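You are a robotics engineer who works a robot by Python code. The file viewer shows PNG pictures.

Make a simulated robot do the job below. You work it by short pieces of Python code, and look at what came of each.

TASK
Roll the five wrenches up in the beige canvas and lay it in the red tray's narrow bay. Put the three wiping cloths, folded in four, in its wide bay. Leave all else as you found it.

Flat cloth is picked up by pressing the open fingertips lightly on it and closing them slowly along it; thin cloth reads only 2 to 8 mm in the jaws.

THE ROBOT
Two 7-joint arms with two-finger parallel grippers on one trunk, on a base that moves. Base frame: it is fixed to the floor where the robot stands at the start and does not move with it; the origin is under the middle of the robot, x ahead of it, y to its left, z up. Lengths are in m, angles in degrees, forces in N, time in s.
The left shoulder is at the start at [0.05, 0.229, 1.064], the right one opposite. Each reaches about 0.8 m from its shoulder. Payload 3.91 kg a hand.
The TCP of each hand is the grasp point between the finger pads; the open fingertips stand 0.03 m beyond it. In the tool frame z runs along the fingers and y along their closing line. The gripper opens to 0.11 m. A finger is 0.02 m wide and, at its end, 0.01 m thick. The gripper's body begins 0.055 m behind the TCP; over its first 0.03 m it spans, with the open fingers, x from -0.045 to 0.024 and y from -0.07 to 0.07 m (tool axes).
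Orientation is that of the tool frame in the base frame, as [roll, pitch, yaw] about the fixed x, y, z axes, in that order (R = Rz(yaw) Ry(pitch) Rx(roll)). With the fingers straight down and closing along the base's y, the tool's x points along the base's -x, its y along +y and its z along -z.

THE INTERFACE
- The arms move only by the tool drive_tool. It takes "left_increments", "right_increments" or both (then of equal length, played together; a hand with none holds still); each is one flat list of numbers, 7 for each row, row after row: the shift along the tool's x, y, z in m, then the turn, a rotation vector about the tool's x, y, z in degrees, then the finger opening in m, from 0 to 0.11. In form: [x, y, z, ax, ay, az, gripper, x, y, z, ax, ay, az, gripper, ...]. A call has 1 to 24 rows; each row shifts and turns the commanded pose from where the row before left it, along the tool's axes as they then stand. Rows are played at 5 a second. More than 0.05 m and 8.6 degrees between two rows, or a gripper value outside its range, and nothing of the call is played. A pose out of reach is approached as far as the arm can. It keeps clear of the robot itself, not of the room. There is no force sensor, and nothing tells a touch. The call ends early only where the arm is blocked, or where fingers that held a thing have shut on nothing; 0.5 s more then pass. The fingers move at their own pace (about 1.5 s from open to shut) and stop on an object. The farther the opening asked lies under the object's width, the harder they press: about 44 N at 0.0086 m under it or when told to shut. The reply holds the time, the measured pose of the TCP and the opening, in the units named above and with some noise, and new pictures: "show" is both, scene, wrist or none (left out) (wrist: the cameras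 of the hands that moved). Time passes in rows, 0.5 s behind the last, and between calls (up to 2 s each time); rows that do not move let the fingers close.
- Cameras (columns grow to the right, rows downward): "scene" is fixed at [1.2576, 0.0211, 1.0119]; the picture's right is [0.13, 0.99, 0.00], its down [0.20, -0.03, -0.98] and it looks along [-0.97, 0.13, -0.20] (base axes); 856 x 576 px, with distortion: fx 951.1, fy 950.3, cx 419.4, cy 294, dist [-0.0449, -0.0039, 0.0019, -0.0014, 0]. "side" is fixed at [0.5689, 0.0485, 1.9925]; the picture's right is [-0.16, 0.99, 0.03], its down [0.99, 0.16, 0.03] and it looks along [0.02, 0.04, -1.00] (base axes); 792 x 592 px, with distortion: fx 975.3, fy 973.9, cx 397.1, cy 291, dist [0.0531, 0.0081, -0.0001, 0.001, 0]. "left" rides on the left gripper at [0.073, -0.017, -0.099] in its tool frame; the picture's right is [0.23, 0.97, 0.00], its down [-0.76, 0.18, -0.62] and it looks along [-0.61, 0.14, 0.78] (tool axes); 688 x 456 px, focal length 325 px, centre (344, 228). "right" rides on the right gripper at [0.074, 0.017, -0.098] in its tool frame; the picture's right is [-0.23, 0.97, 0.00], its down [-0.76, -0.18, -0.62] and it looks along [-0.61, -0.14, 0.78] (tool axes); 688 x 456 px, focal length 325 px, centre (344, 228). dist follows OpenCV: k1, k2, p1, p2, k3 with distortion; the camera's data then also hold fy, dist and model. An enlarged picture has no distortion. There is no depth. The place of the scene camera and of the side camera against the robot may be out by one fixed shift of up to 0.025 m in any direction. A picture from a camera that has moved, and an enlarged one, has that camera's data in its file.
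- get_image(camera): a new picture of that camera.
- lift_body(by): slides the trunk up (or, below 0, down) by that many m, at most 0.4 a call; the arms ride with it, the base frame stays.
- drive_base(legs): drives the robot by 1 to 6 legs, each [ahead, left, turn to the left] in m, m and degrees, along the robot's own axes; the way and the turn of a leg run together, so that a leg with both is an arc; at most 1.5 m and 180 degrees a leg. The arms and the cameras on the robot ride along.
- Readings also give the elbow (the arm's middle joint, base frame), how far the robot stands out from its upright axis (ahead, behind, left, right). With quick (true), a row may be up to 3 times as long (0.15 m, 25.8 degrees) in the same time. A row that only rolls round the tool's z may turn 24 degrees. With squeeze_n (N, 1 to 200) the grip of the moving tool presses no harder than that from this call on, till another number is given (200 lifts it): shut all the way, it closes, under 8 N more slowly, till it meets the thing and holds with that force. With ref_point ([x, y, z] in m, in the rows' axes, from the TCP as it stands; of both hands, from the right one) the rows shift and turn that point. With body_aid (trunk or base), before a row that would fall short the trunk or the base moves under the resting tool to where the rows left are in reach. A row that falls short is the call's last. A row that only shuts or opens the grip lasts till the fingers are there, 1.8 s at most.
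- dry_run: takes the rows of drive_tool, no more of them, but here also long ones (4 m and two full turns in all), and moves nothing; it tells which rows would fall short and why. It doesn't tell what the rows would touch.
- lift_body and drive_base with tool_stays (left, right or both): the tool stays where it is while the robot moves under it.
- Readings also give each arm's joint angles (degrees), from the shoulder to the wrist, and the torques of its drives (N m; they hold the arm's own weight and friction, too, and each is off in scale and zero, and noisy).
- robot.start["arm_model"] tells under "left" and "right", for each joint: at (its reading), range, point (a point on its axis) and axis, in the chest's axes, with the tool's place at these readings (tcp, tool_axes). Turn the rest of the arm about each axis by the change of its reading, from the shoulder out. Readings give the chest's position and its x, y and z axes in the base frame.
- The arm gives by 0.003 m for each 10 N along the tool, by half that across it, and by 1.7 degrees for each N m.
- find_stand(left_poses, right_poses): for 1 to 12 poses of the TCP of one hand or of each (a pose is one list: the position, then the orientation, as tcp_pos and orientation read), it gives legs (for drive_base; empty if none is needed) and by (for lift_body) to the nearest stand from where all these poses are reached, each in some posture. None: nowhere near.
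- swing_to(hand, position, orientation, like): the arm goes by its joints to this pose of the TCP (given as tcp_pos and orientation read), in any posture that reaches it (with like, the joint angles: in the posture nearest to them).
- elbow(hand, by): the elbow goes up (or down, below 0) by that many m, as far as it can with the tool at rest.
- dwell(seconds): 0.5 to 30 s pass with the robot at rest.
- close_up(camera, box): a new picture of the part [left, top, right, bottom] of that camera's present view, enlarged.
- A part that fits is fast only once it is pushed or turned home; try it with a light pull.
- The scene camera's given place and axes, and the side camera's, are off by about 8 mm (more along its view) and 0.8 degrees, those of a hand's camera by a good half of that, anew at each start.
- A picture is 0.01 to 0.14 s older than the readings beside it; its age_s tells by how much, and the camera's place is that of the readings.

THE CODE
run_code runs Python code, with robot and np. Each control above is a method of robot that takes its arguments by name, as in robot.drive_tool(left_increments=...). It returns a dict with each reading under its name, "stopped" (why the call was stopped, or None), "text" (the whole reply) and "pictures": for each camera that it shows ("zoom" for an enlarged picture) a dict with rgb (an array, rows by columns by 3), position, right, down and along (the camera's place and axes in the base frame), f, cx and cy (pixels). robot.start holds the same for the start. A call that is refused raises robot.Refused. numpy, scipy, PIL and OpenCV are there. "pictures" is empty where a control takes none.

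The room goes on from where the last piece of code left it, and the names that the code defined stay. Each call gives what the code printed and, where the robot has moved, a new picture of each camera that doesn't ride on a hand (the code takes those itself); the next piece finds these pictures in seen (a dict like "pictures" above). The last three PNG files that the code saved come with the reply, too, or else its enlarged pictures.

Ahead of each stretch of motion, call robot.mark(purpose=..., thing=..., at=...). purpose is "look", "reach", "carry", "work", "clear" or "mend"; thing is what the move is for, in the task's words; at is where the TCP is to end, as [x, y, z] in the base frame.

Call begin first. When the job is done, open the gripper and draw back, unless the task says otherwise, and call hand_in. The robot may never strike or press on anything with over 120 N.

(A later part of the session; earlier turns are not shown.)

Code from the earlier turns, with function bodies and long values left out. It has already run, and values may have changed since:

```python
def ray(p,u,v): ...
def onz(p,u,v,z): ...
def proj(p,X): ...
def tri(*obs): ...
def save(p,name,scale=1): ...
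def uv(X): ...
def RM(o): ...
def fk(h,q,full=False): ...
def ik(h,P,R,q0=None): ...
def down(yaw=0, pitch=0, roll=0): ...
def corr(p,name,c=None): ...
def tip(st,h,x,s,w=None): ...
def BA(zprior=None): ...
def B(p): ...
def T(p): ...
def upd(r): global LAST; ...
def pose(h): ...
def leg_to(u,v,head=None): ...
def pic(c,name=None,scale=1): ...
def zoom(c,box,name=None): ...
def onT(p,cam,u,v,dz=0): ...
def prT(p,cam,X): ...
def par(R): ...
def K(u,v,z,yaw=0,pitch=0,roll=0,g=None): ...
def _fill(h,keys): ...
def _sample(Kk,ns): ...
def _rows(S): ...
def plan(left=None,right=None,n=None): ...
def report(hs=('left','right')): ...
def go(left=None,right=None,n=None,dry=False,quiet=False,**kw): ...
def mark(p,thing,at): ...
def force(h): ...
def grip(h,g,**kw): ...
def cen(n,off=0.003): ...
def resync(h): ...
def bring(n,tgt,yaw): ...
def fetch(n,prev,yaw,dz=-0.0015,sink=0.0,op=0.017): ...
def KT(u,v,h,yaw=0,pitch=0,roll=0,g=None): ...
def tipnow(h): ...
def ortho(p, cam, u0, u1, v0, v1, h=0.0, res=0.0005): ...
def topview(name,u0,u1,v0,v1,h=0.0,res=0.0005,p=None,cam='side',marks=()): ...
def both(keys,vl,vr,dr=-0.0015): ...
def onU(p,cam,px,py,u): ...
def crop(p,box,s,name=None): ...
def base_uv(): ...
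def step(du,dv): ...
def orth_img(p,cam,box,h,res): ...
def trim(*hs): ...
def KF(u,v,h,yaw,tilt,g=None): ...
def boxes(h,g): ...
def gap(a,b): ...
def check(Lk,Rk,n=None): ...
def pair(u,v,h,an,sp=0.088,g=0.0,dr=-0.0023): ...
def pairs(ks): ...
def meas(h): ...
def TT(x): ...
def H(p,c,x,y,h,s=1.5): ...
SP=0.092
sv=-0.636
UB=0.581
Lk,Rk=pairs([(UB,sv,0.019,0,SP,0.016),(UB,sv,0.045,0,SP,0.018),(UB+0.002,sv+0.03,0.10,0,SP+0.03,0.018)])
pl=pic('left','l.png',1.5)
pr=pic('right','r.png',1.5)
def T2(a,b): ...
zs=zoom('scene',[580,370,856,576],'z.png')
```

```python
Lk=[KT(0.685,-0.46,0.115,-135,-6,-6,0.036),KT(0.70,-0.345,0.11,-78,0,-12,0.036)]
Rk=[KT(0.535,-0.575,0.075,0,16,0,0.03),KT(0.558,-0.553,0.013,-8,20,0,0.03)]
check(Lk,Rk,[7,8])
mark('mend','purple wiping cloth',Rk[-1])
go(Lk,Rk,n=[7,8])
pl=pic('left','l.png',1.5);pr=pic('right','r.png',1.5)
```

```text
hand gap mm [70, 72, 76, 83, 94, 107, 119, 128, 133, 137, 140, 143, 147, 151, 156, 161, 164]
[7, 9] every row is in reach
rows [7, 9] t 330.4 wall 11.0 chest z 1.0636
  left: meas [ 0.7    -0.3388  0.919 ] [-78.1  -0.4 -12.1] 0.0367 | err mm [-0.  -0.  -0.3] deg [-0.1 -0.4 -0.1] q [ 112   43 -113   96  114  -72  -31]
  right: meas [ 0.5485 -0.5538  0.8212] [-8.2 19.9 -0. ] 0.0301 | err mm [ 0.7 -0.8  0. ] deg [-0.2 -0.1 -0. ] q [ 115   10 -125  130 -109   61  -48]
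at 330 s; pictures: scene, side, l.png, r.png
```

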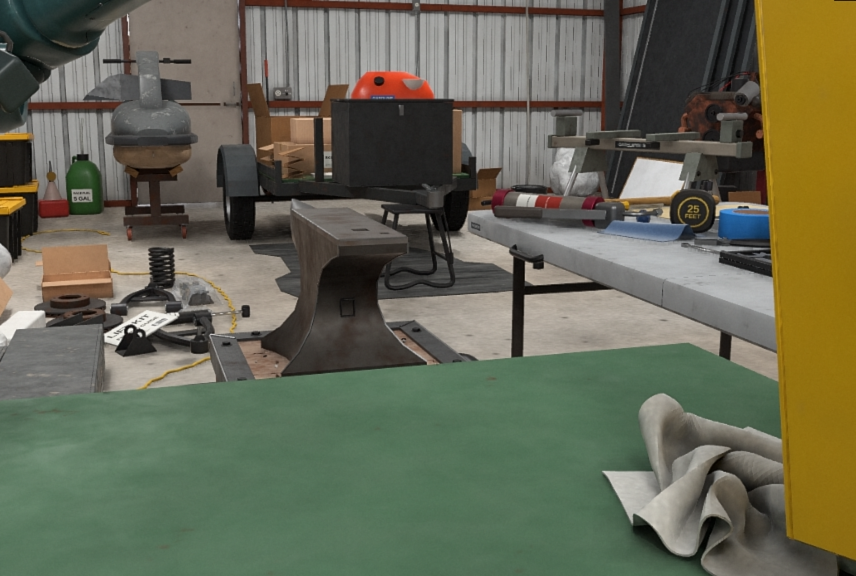

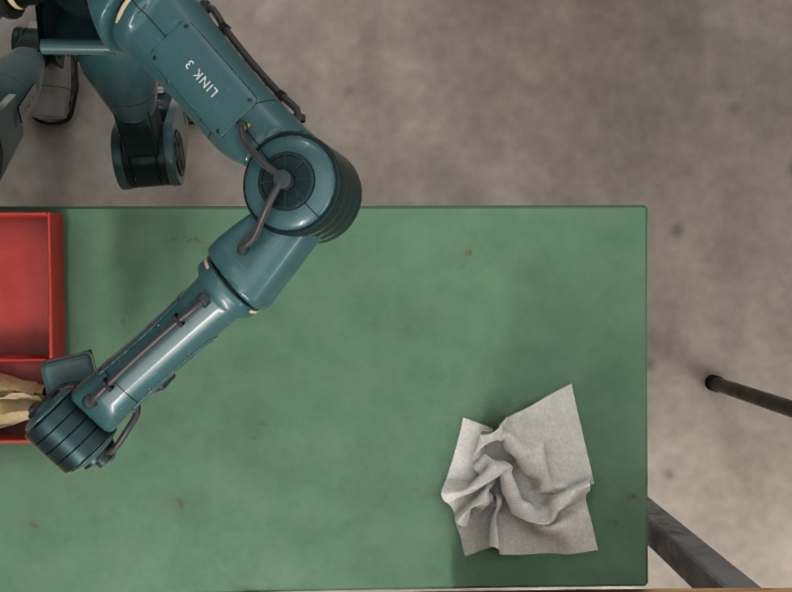

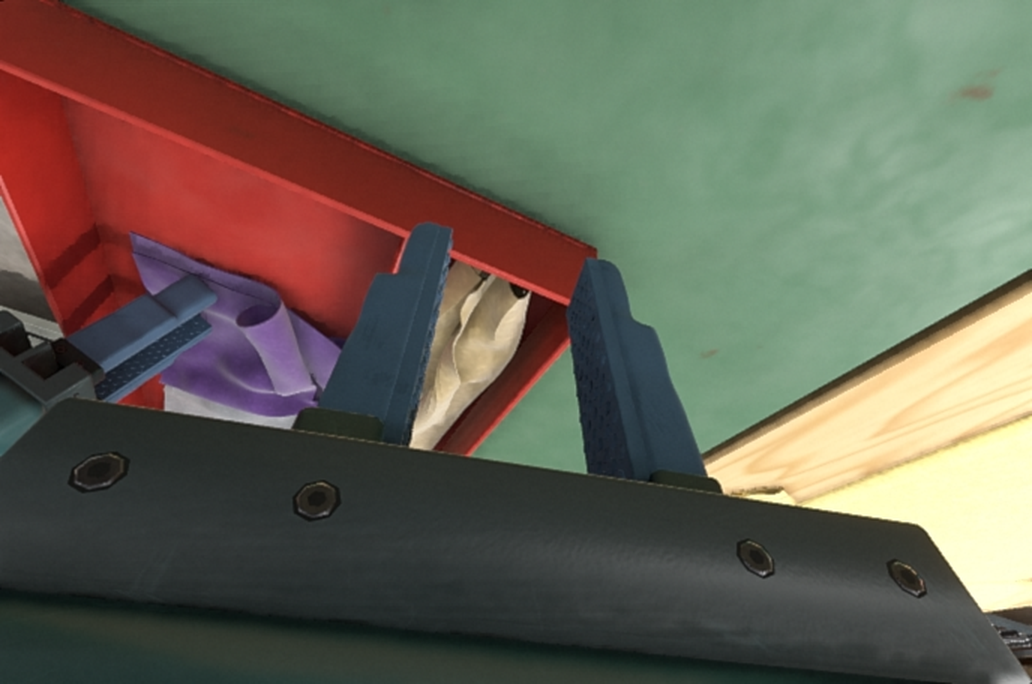

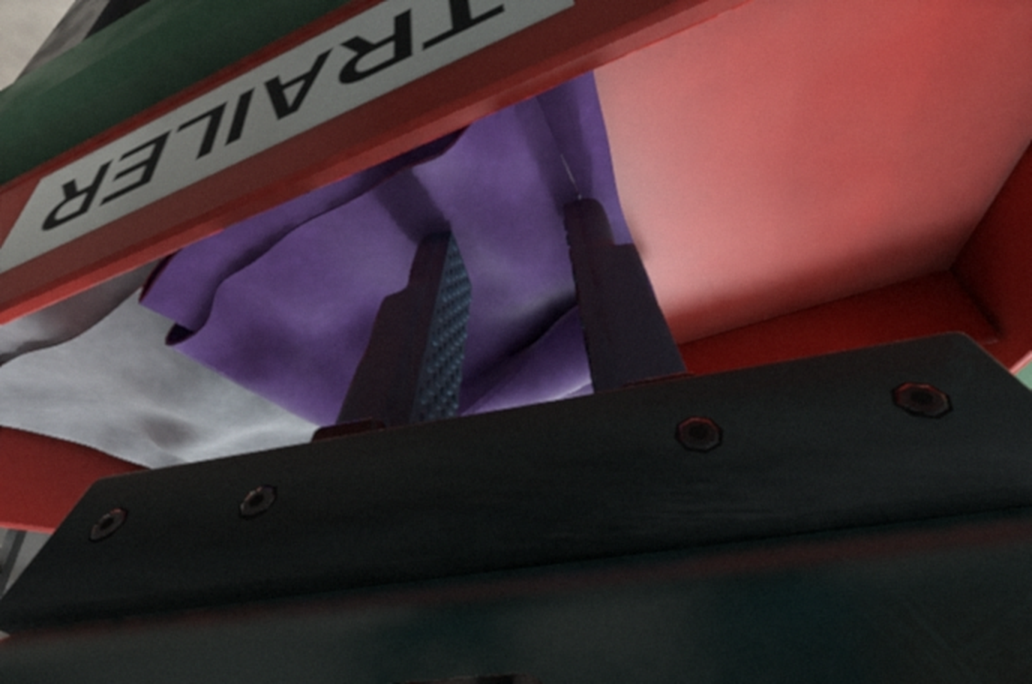

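```python
zl=zoom('left',[70,140,250,290],'zl.png')
zr=zoom('right',[270,130,450,290],'zr.png')
```

```text
at 330 s; pictures: zl.png, zr.png
```

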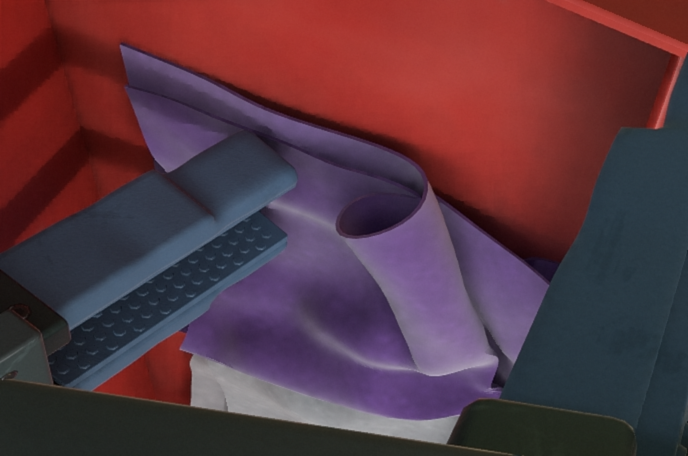

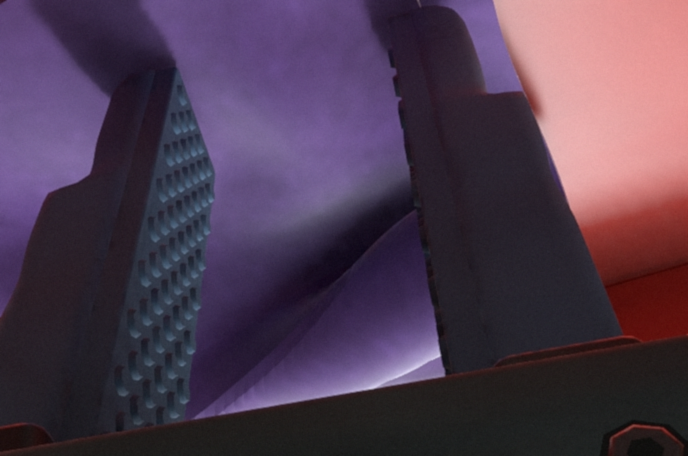

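```python
Rk=[KT(0.588,-0.556,0.0125,-6,20,0),KT(0.615,-0.555,0.018,-3,20,0),KT(0.645,-0.554,0.019,0,14,0),KT(0.646,-0.554,0.06,0,10,0)]
mark('mend','purple wiping cloth',Rk[-2])
go(right=Rk,n=[3,3,3,3])
zl=zoom('left',[70,140,300,310],'zl.png')
pr=pic('right','r.png',1.5)
```

```text
rows [3, 3, 3, 3] t 333.4 wall 17.3 chest z 1.0646
  right: meas [ 0.6408 -0.5553  0.8698] [-0.1  9.9  0.3] 0.0301 | err mm [ 0.  -1.3  0.3] deg [-0.1 -0.1  0.3] q [ 117   17 -121  109  -82   61  -95]
at 333 s; pictures: scene, side, zl.png, r.png
```

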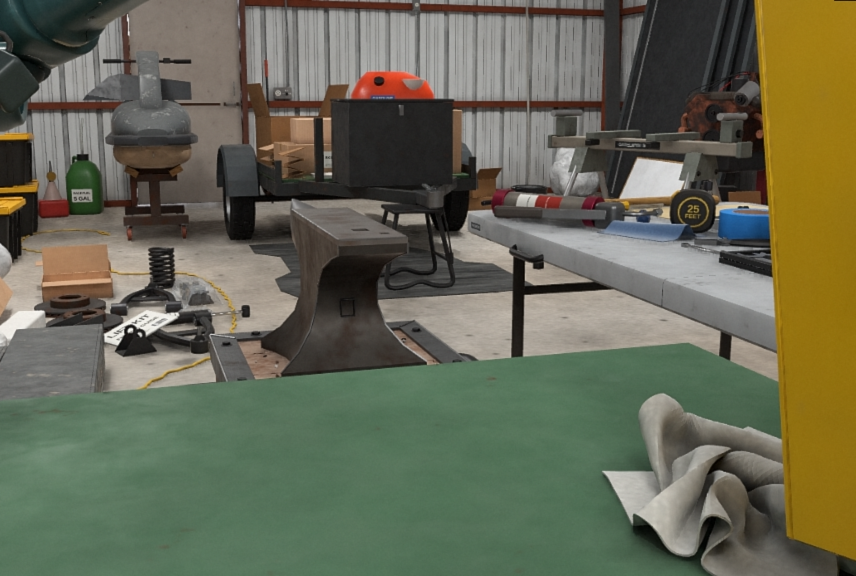

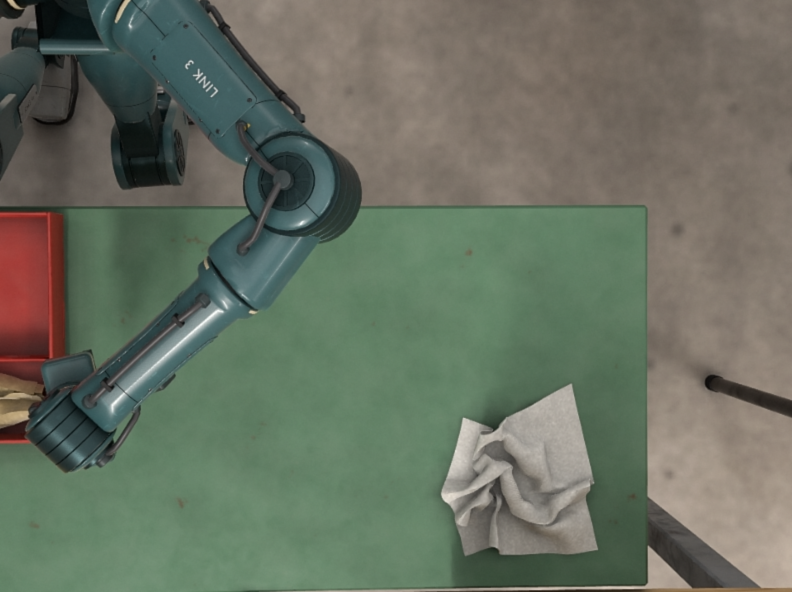

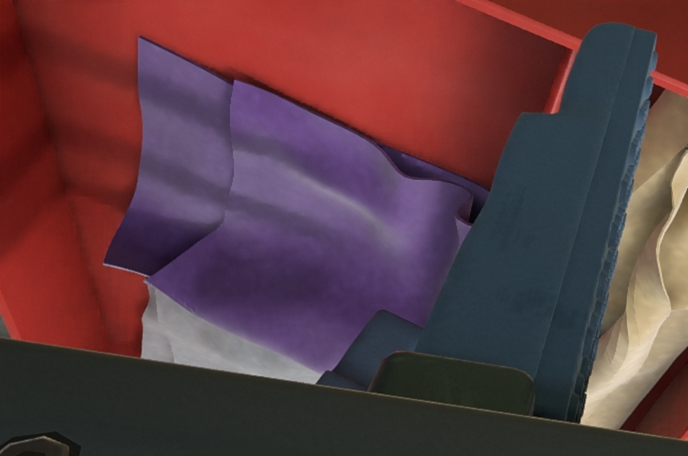

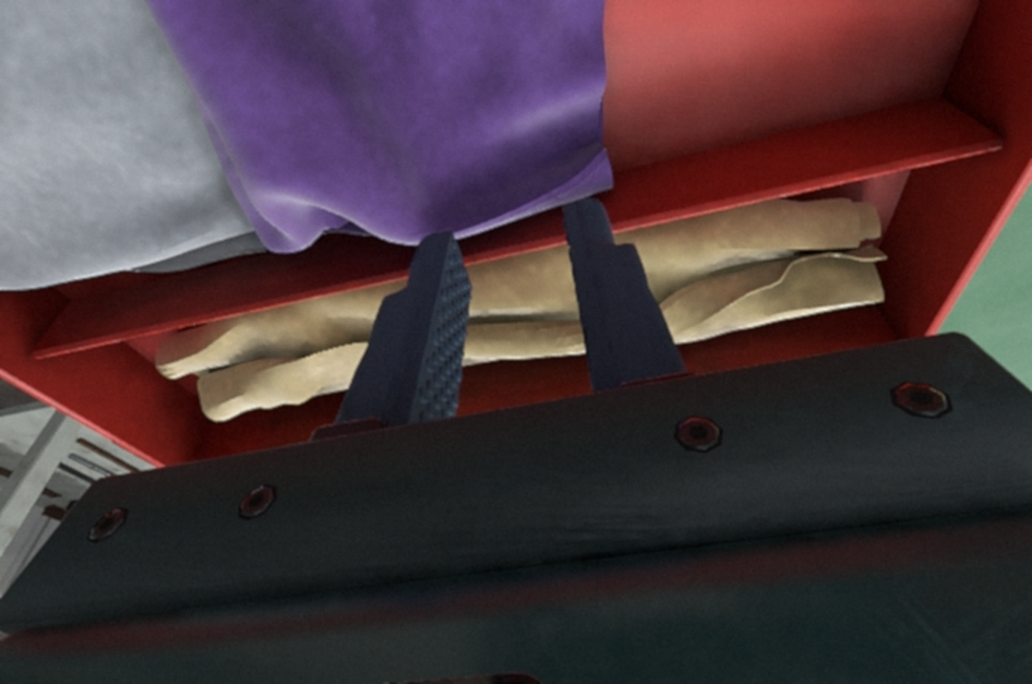

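```python
for nm,(x,y),h in [('2nd near-left',(138,37),0.007),('top near-left',(233,80),0.009),('2nd near-right',(103,265),0.02),('top near-right',(146,281),0.02),('top edge mid',(228,200),0.012),('top left edge',(385,148),0.012),('top left 2',(470,190),0.02)]:
    print(nm,np.round(onT(zl,'left',x,y,h),4))
for nm,(x,y),h in [('far-left top',(606,150),0.02),('far-left low',(612,188),0.01),('far mid',(430,245),0.02),('far right',(280,252),0.02)]:
    print(nm,H(pr,'right',x,y,h))
zr=zoom('right',[80,0,440,200],'zr.png')
zl2=zoom('left',[90,140,250,290],'zl.png')
```

```text
2nd near-left [ 0.5364 -0.505   0.7845]
top near-left [ 0.5662 -0.5067  0.7865]
2nd near-right [ 0.5181 -0.6347  0.7975]
top near-right [ 0.5342 -0.6373  0.7975]
top edge mid [ 0.5645 -0.5715  0.7895]
top left edge [ 0.6173 -0.5098  0.7895]
top left 2 [ 0.649  -0.5059  0.7975]
far-left top [ 0.6471 -0.5216  0.7975]
far-left low [ 0.669  -0.5196  0.7875]
far mid [ 0.669  -0.5936  0.7975]
far right [ 0.6566 -0.6513  0.7975]
at 333 s; pictures: zr.png, zl.png
```

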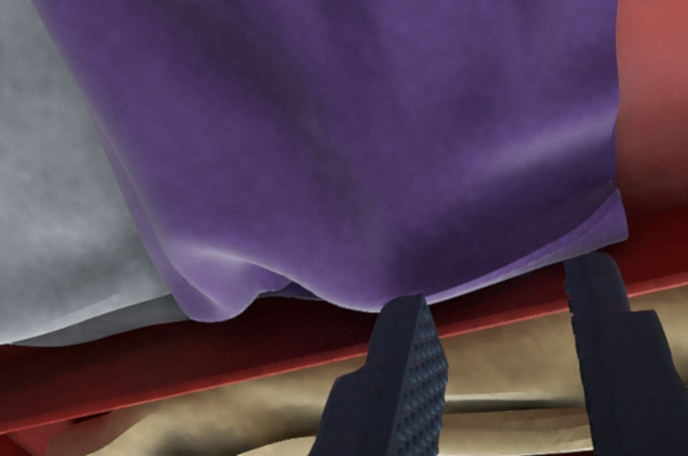

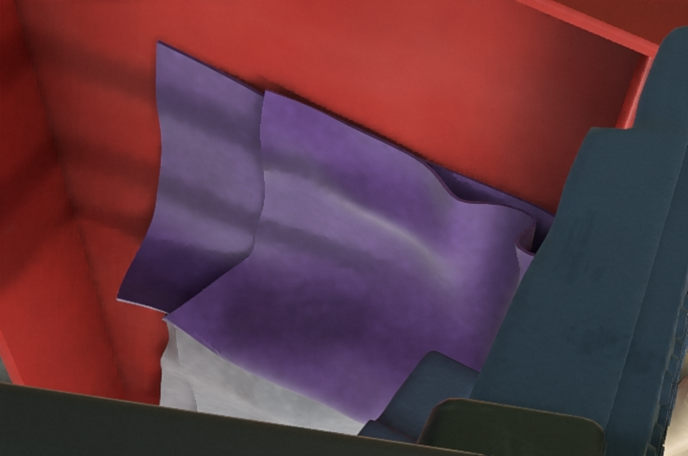

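```python
Rk=[KT(0.607,-0.553,0.025,0,3,0),KT(0.602,-0.553,0.0048,0,0,0)]
mark('mend','purple wiping cloth',KT(0.578,-0.553,0.005))
go(right=Rk,n=[3,3])
Rk=[KT(0.578,-0.553,0.0048,0,0,0)]
go(right=Rk,n=[4])
zl2=zoom('left',[90,140,250,290],'zl.png')
pr=pic('right','r.png',1.5)
```

```text
rows [3, 3] t 334.9 wall 5.4 chest z 1.0639
  right: meas [ 0.6024 -0.5541  0.8163] [-0.1  0.   0.1] 0.0301 | err mm [ 0.4 -1.1  1.5] deg [-0.1  0.   0.1] q [ 110   16 -123  109  -78   59  -96]
rows [4] t 336.2 wall 12.9 chest z 1.0638
  right: meas [ 0.5789 -0.5536  0.8165] [-0.1  0.   0.2] 0.0301 | err mm [ 0.9 -0.6  1.7] deg [-0.1  0.   0.2] q [ 111   16 -123  114  -80   58  -91]
at 336 s; pictures: scene, side, zl.png, r.png
```

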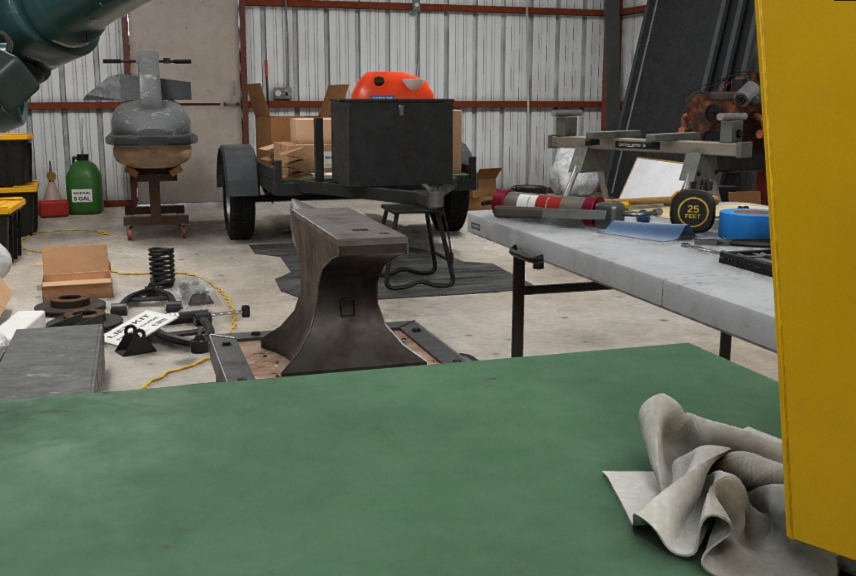

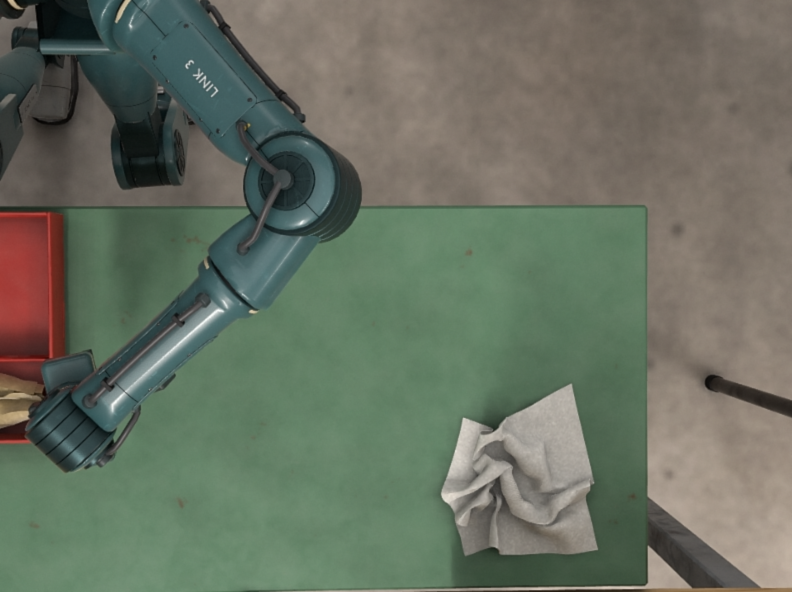

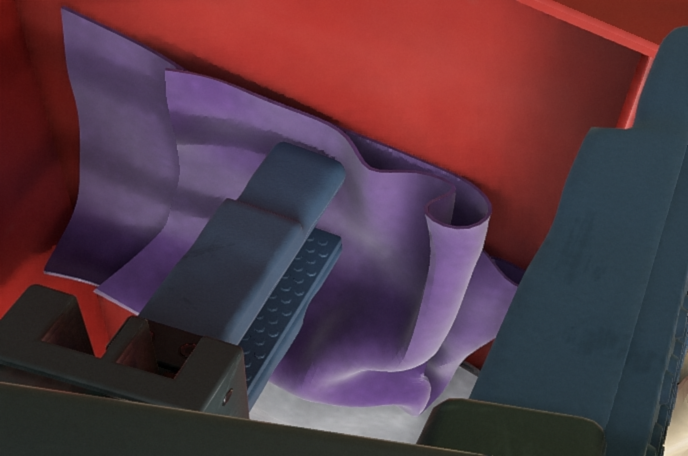

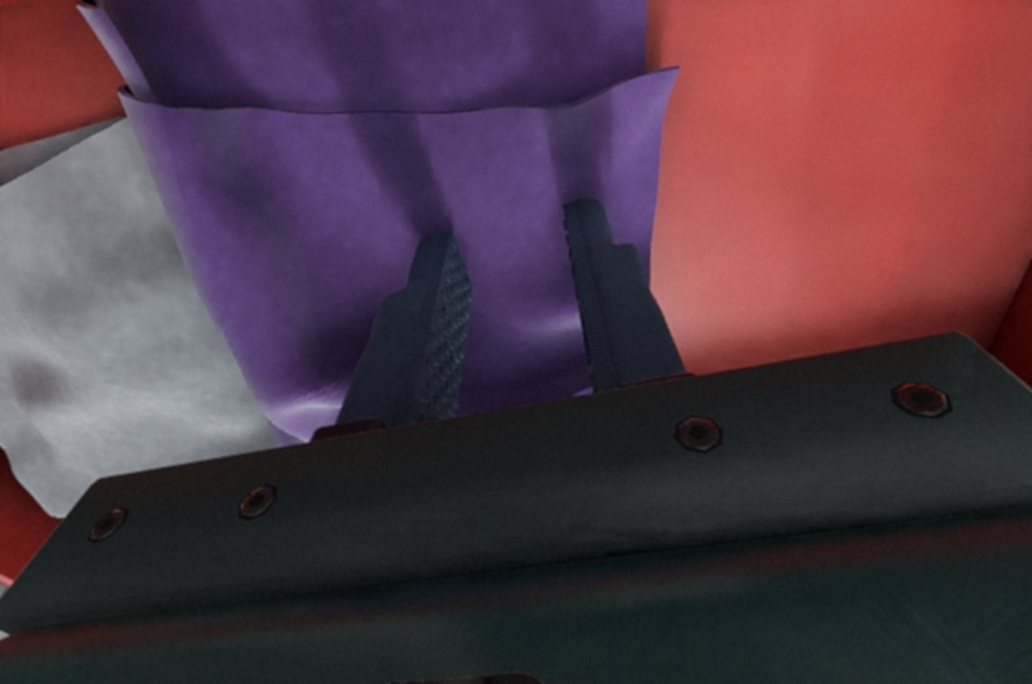

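```python
Rk=[KT(0.578,-0.553,0.03,0,0,0),KT(0.585,-0.575,0.10,-25,0,0,0.034)]
mark('clear','purple wiping cloth',Rk[-1])
go(right=Rk,n=[2,4])
zl2=zoom('left',[70,130,260,290],'zl.png')
pr=pic('right','r.png',1.5)
topview('t.png',0.49,0.69,-0.68,-0.47,0.012,0.00025,p=pr,cam='right');
```

```text
rows [2, 4] t 337.7 wall 5.5 chest z 1.0643
  right: meas [ 0.5849 -0.5766  0.9099] [-24.9   0.    0.3] 0.0329 | err mm [-0.1 -1.6 -0.1] deg [0.1 0.  0.3] q [ 123   23 -118  116  -67   66  -75]
at 338 s; pictures: scene, side, zl.png, r.png, t.png
```

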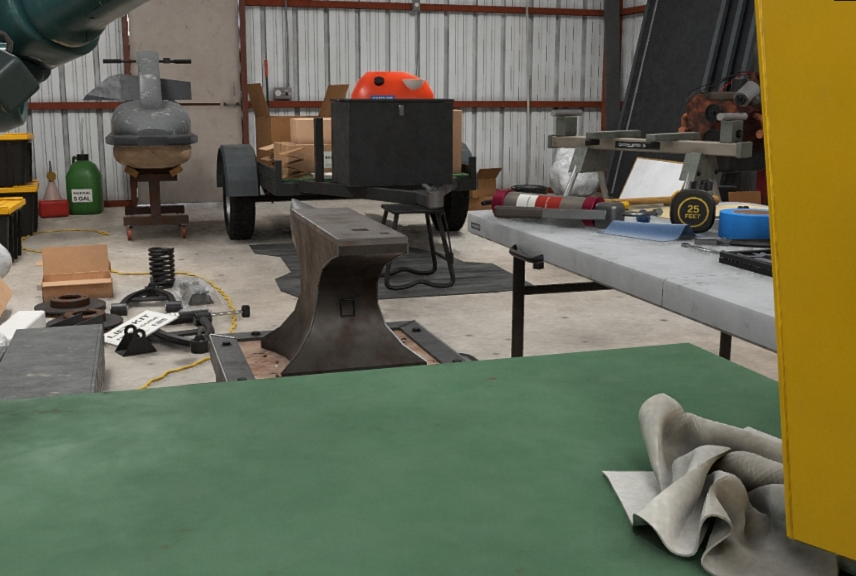

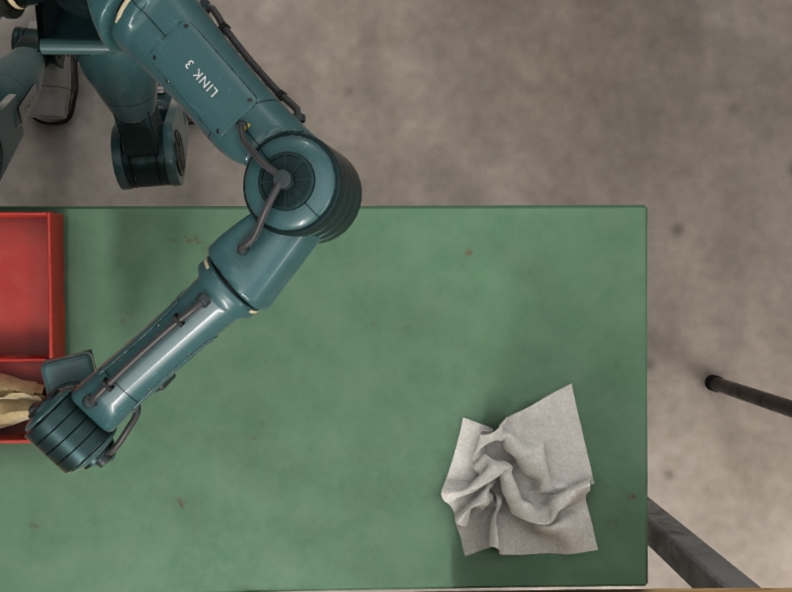

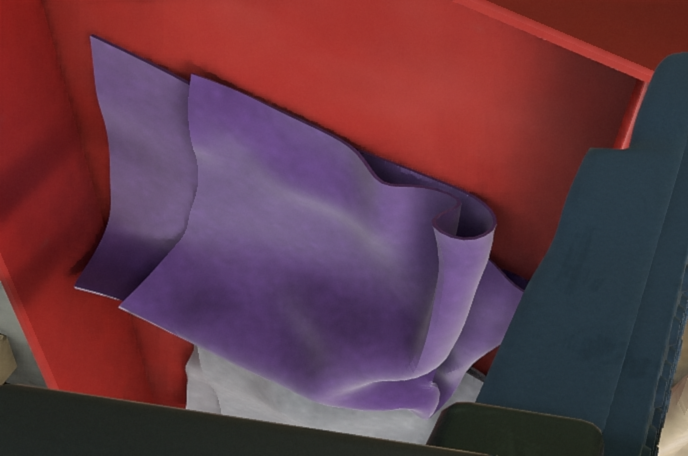

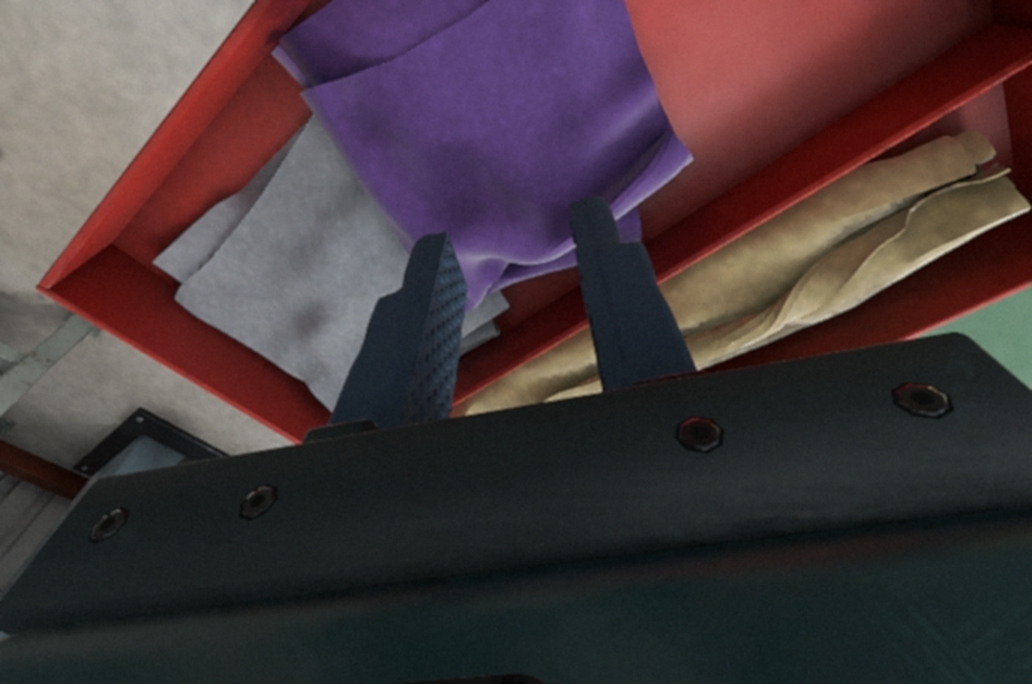

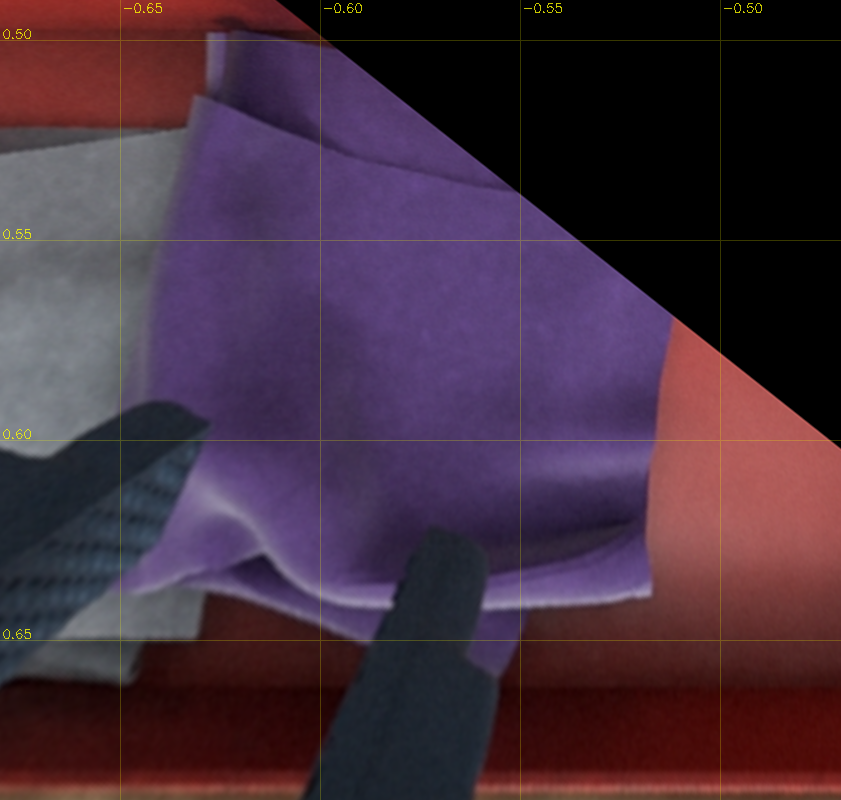

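```python
Rk=[KT(0.725,-0.512,0.112,-105,4,3,0.036)]
check(None,Rk,[10])
mark('reach','off-white wiping cloth',KT(0.725,0.062,0.112,-105,4,3))
go(right=Rk,n=[10])
pr0=pic('right','r0.png',1.5)
zl2=zoom('left',[70,130,260,290],'zl.png')
step(0.0,0.574)
pl=pic('left','l.png',1.5);pr=pic('right','r.png',1.5)
```

```text
hand gap mm [146, 142, 137, 132, 114, 93, 78, 67, 57, 56, 54, 55, 56, 58]
[13] every row is in reach
rows [13] t 340.8 wall 2.7 chest z 1.0643
  right: meas [ 0.7227 -0.515   0.9215] [-105.     4.     2.9] 0.036 | err mm [-0.2 -1.5 -0.4] deg [ 0.  -0.  -0.1] q [ 120    5 -126   80  -53   64  -17]
base (array([0.2187, 0.054 ]), np.float64(9.381313531558792)) None [0.56, 0.3, 0.5, 0.31]
  left: meas [0.7012 0.2278 0.9188] [-78.3  -0.4 -12.1] 0.0367 | err mm [-0.  -0.  -0.2] deg [-0.1 -0.4 -0.1] q [ 112   43 -113   96  114  -72  -31]
  right: meas [0.7236 0.052  0.9218] [-105.     4.1    2.9] 0.036 | err mm [-0.2 -1.5 -0.4] deg [ 0.  -0.  -0.1] q [ 120    5 -126   80  -53   64  -17]
at 346 s; pictures: scene, side, zl.png, l.png, r.png
```

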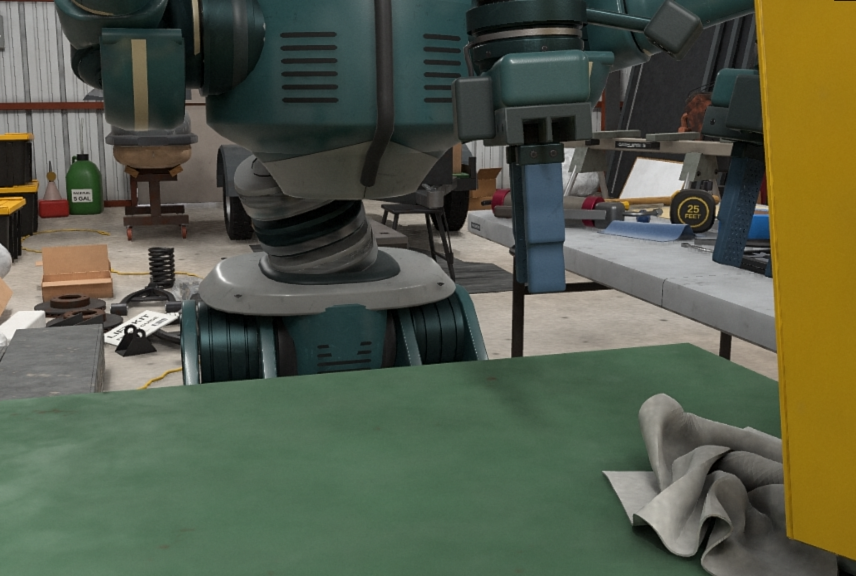

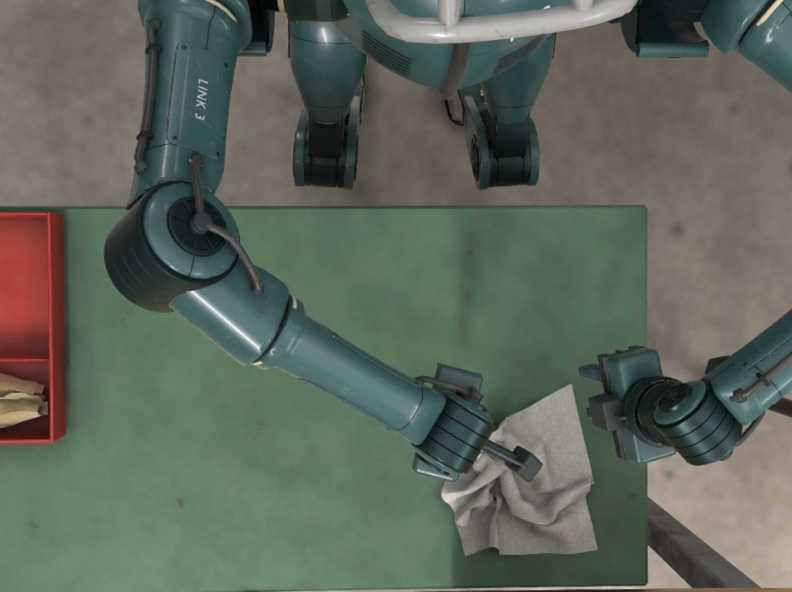

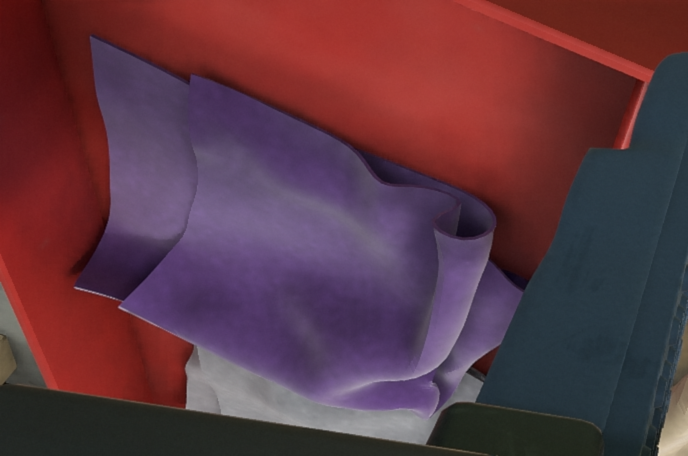

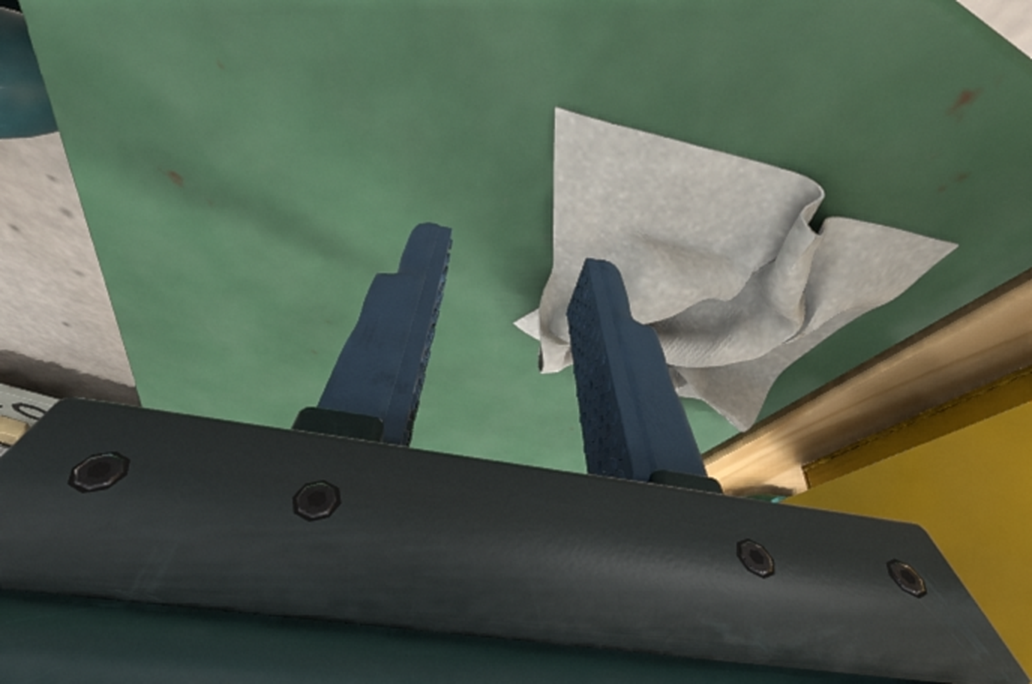

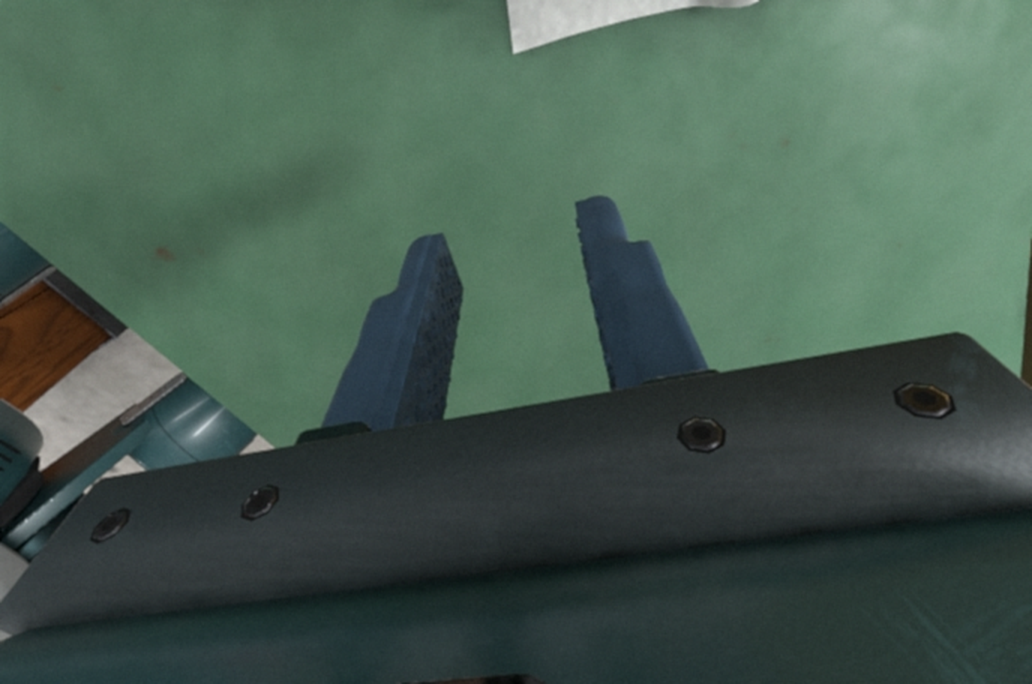

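```python
print('NL',H(pl,'left',555,107,0.001),'side',H(pl,'left',800,172,0.001),'top',H(pl,'left',553,262,0.001))
print('NR',H(pr,'right',513,54,0.001),H(pl,'left',513,323,0.001),'side',H(pr,'right',690,8,0.001),'top',H(pr,'right',507,2,0.001))
print('pleat',onU(zs,'scene',236,120,0.76),onU(zs,'scene',300,65,0.76),onU(zs,'scene',270,260,0.79),onU(zs,'scene',135,280,0.748))
trim()
NL=np.array([0.707,0.225]); NR=np.array([0.748,0.089])
sL=np.array([0.976,0.217]); nL=np.array([0.217,-0.976]); sR=np.array([0.963,-0.27]); nR=np.array([0.27,0.963])
cL=NL+0.028*sL+0.016*nL; cR=NR+0.027*sR+0.008*nR
def KY(c,h,yaw,tilt,g=None): return KF(c[0],c[1],h,yaw,tilt,g)
Lk=[KY(cL-0.006*nL,0.05,-77.5,14),KY(cL,0.018,-77.5,14)]
Rk=[KY(cR-0.010*nR,0.05,-105.7,-2),KY(cR-0.002*nR,0.016,-105.7,0)]
print(Lk,Rk)
check(Lk,Rk,[4,3])
```

```text
NL [0.7072 0.2252 0.7785] side [0.8223 0.2505 0.7785] top [0.7475 0.1474 0.7785]
NR [0.7491 0.0869 0.7785] [0.7487 0.0887 0.7785] side [0.8228 0.0656 0.7785] top [0.7558 0.1044 0.7785]
pleat [0.76   0.1059 0.0409] [0.76  0.121 0.052] [0.79   0.0977 0.021 ] [0.748  0.0897 0.0011]
[[np.float64(0.734927155549397), np.float64(0.22840162142126524), np.float64(0.85910887178828), np.float64(-77.12989301032677), np.float64(3.0889394385077447), np.float64(-13.66162513373701), None], [np.float64(0.736229155549397), np.float64(0.22254562142126524), np.float64(0.82710887178828), np.float64(-77.12989301032677), np.float64(3.0889394385077447), np.float64(-13.66162513373701), None]] [[np.float64(0.7731776854188391), np.float64(0.07877607627710191), np.float64(0.8599817248105729), np.float64(-105.70909754631218), np.float64(0.5414046969970797), np.float64(1.92535484896206), None], [np.float64(0.7756210000000001), np.float64(0.087488), np.float64(0.8260000000000001), np.float64(-105.69999999999999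), np.float64(-0.0), np.float64(0.0), None]]
hand gap mm [59, 56, 53, 52, 50, 45, 40, 36]
[4, 3] every row is in reach
at 346 s; pictures: scene, side
```

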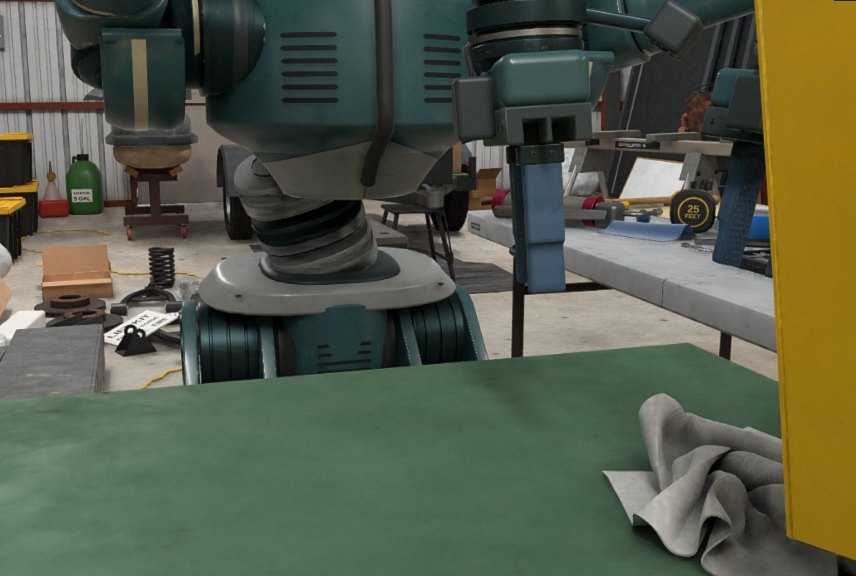

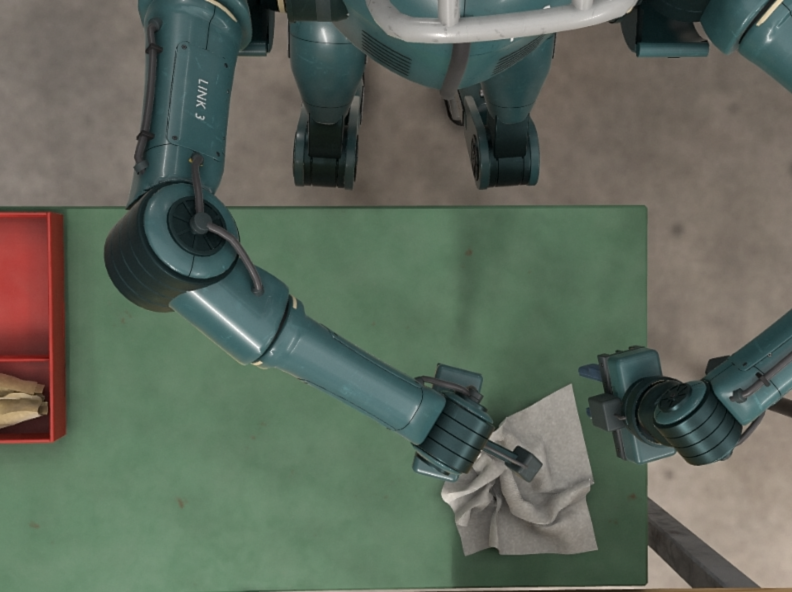

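```python
cL=NL+0.028*sL+0.017*nL; cR=np.array([0.749,0.088])+0.027*sR+0.0085*nR
Lk=[KY(cL-0.006*nL,0.05,-77.5,11),KY(cL,0.014,-77.5,9)]
Rk=[KY(cR-0.010*nR,0.05,-105.7,-2),KY(cR-0.001*nR,0.012,-105.7,0)]
check(Lk,Rk,[4,3])
mark('reach','off-white wiping cloth',Rk[-1])
go(Lk,Rk,n=[4,3])
pl=pic('left','l.png',1.5);pr=pic('right','r.png',1.5)
zs=zoom('scene',[540,370,816,576],'z.png')
```

```text
hand gap mm [59, 55, 51, 49, 43, 36, 30, 26]
[4, 3] every row is in reach
rows [4, 3] t 347.9 wall 3.1 chest z 1.0645
  left: meas [0.7369 0.2183 0.8232] [-77.2   1.8  -8.9] 0.0367 | err mm [-0.1 -0.7 -0.4] deg [ 0.1 -0.2 -0.1] q [ 101   36 -117   88  106  -63  -31]
  right: meas [0.7772 0.0874 0.8222] [-105.7   -0.     0. ] 0.036 | err mm [ 0.2 -0.5  0.2] deg [ 0. -0.  0.] q [  99   -9 -125   47  -57   71  -27]
at 348 s; pictures: scene, side, l.png, r.png, z.png
```

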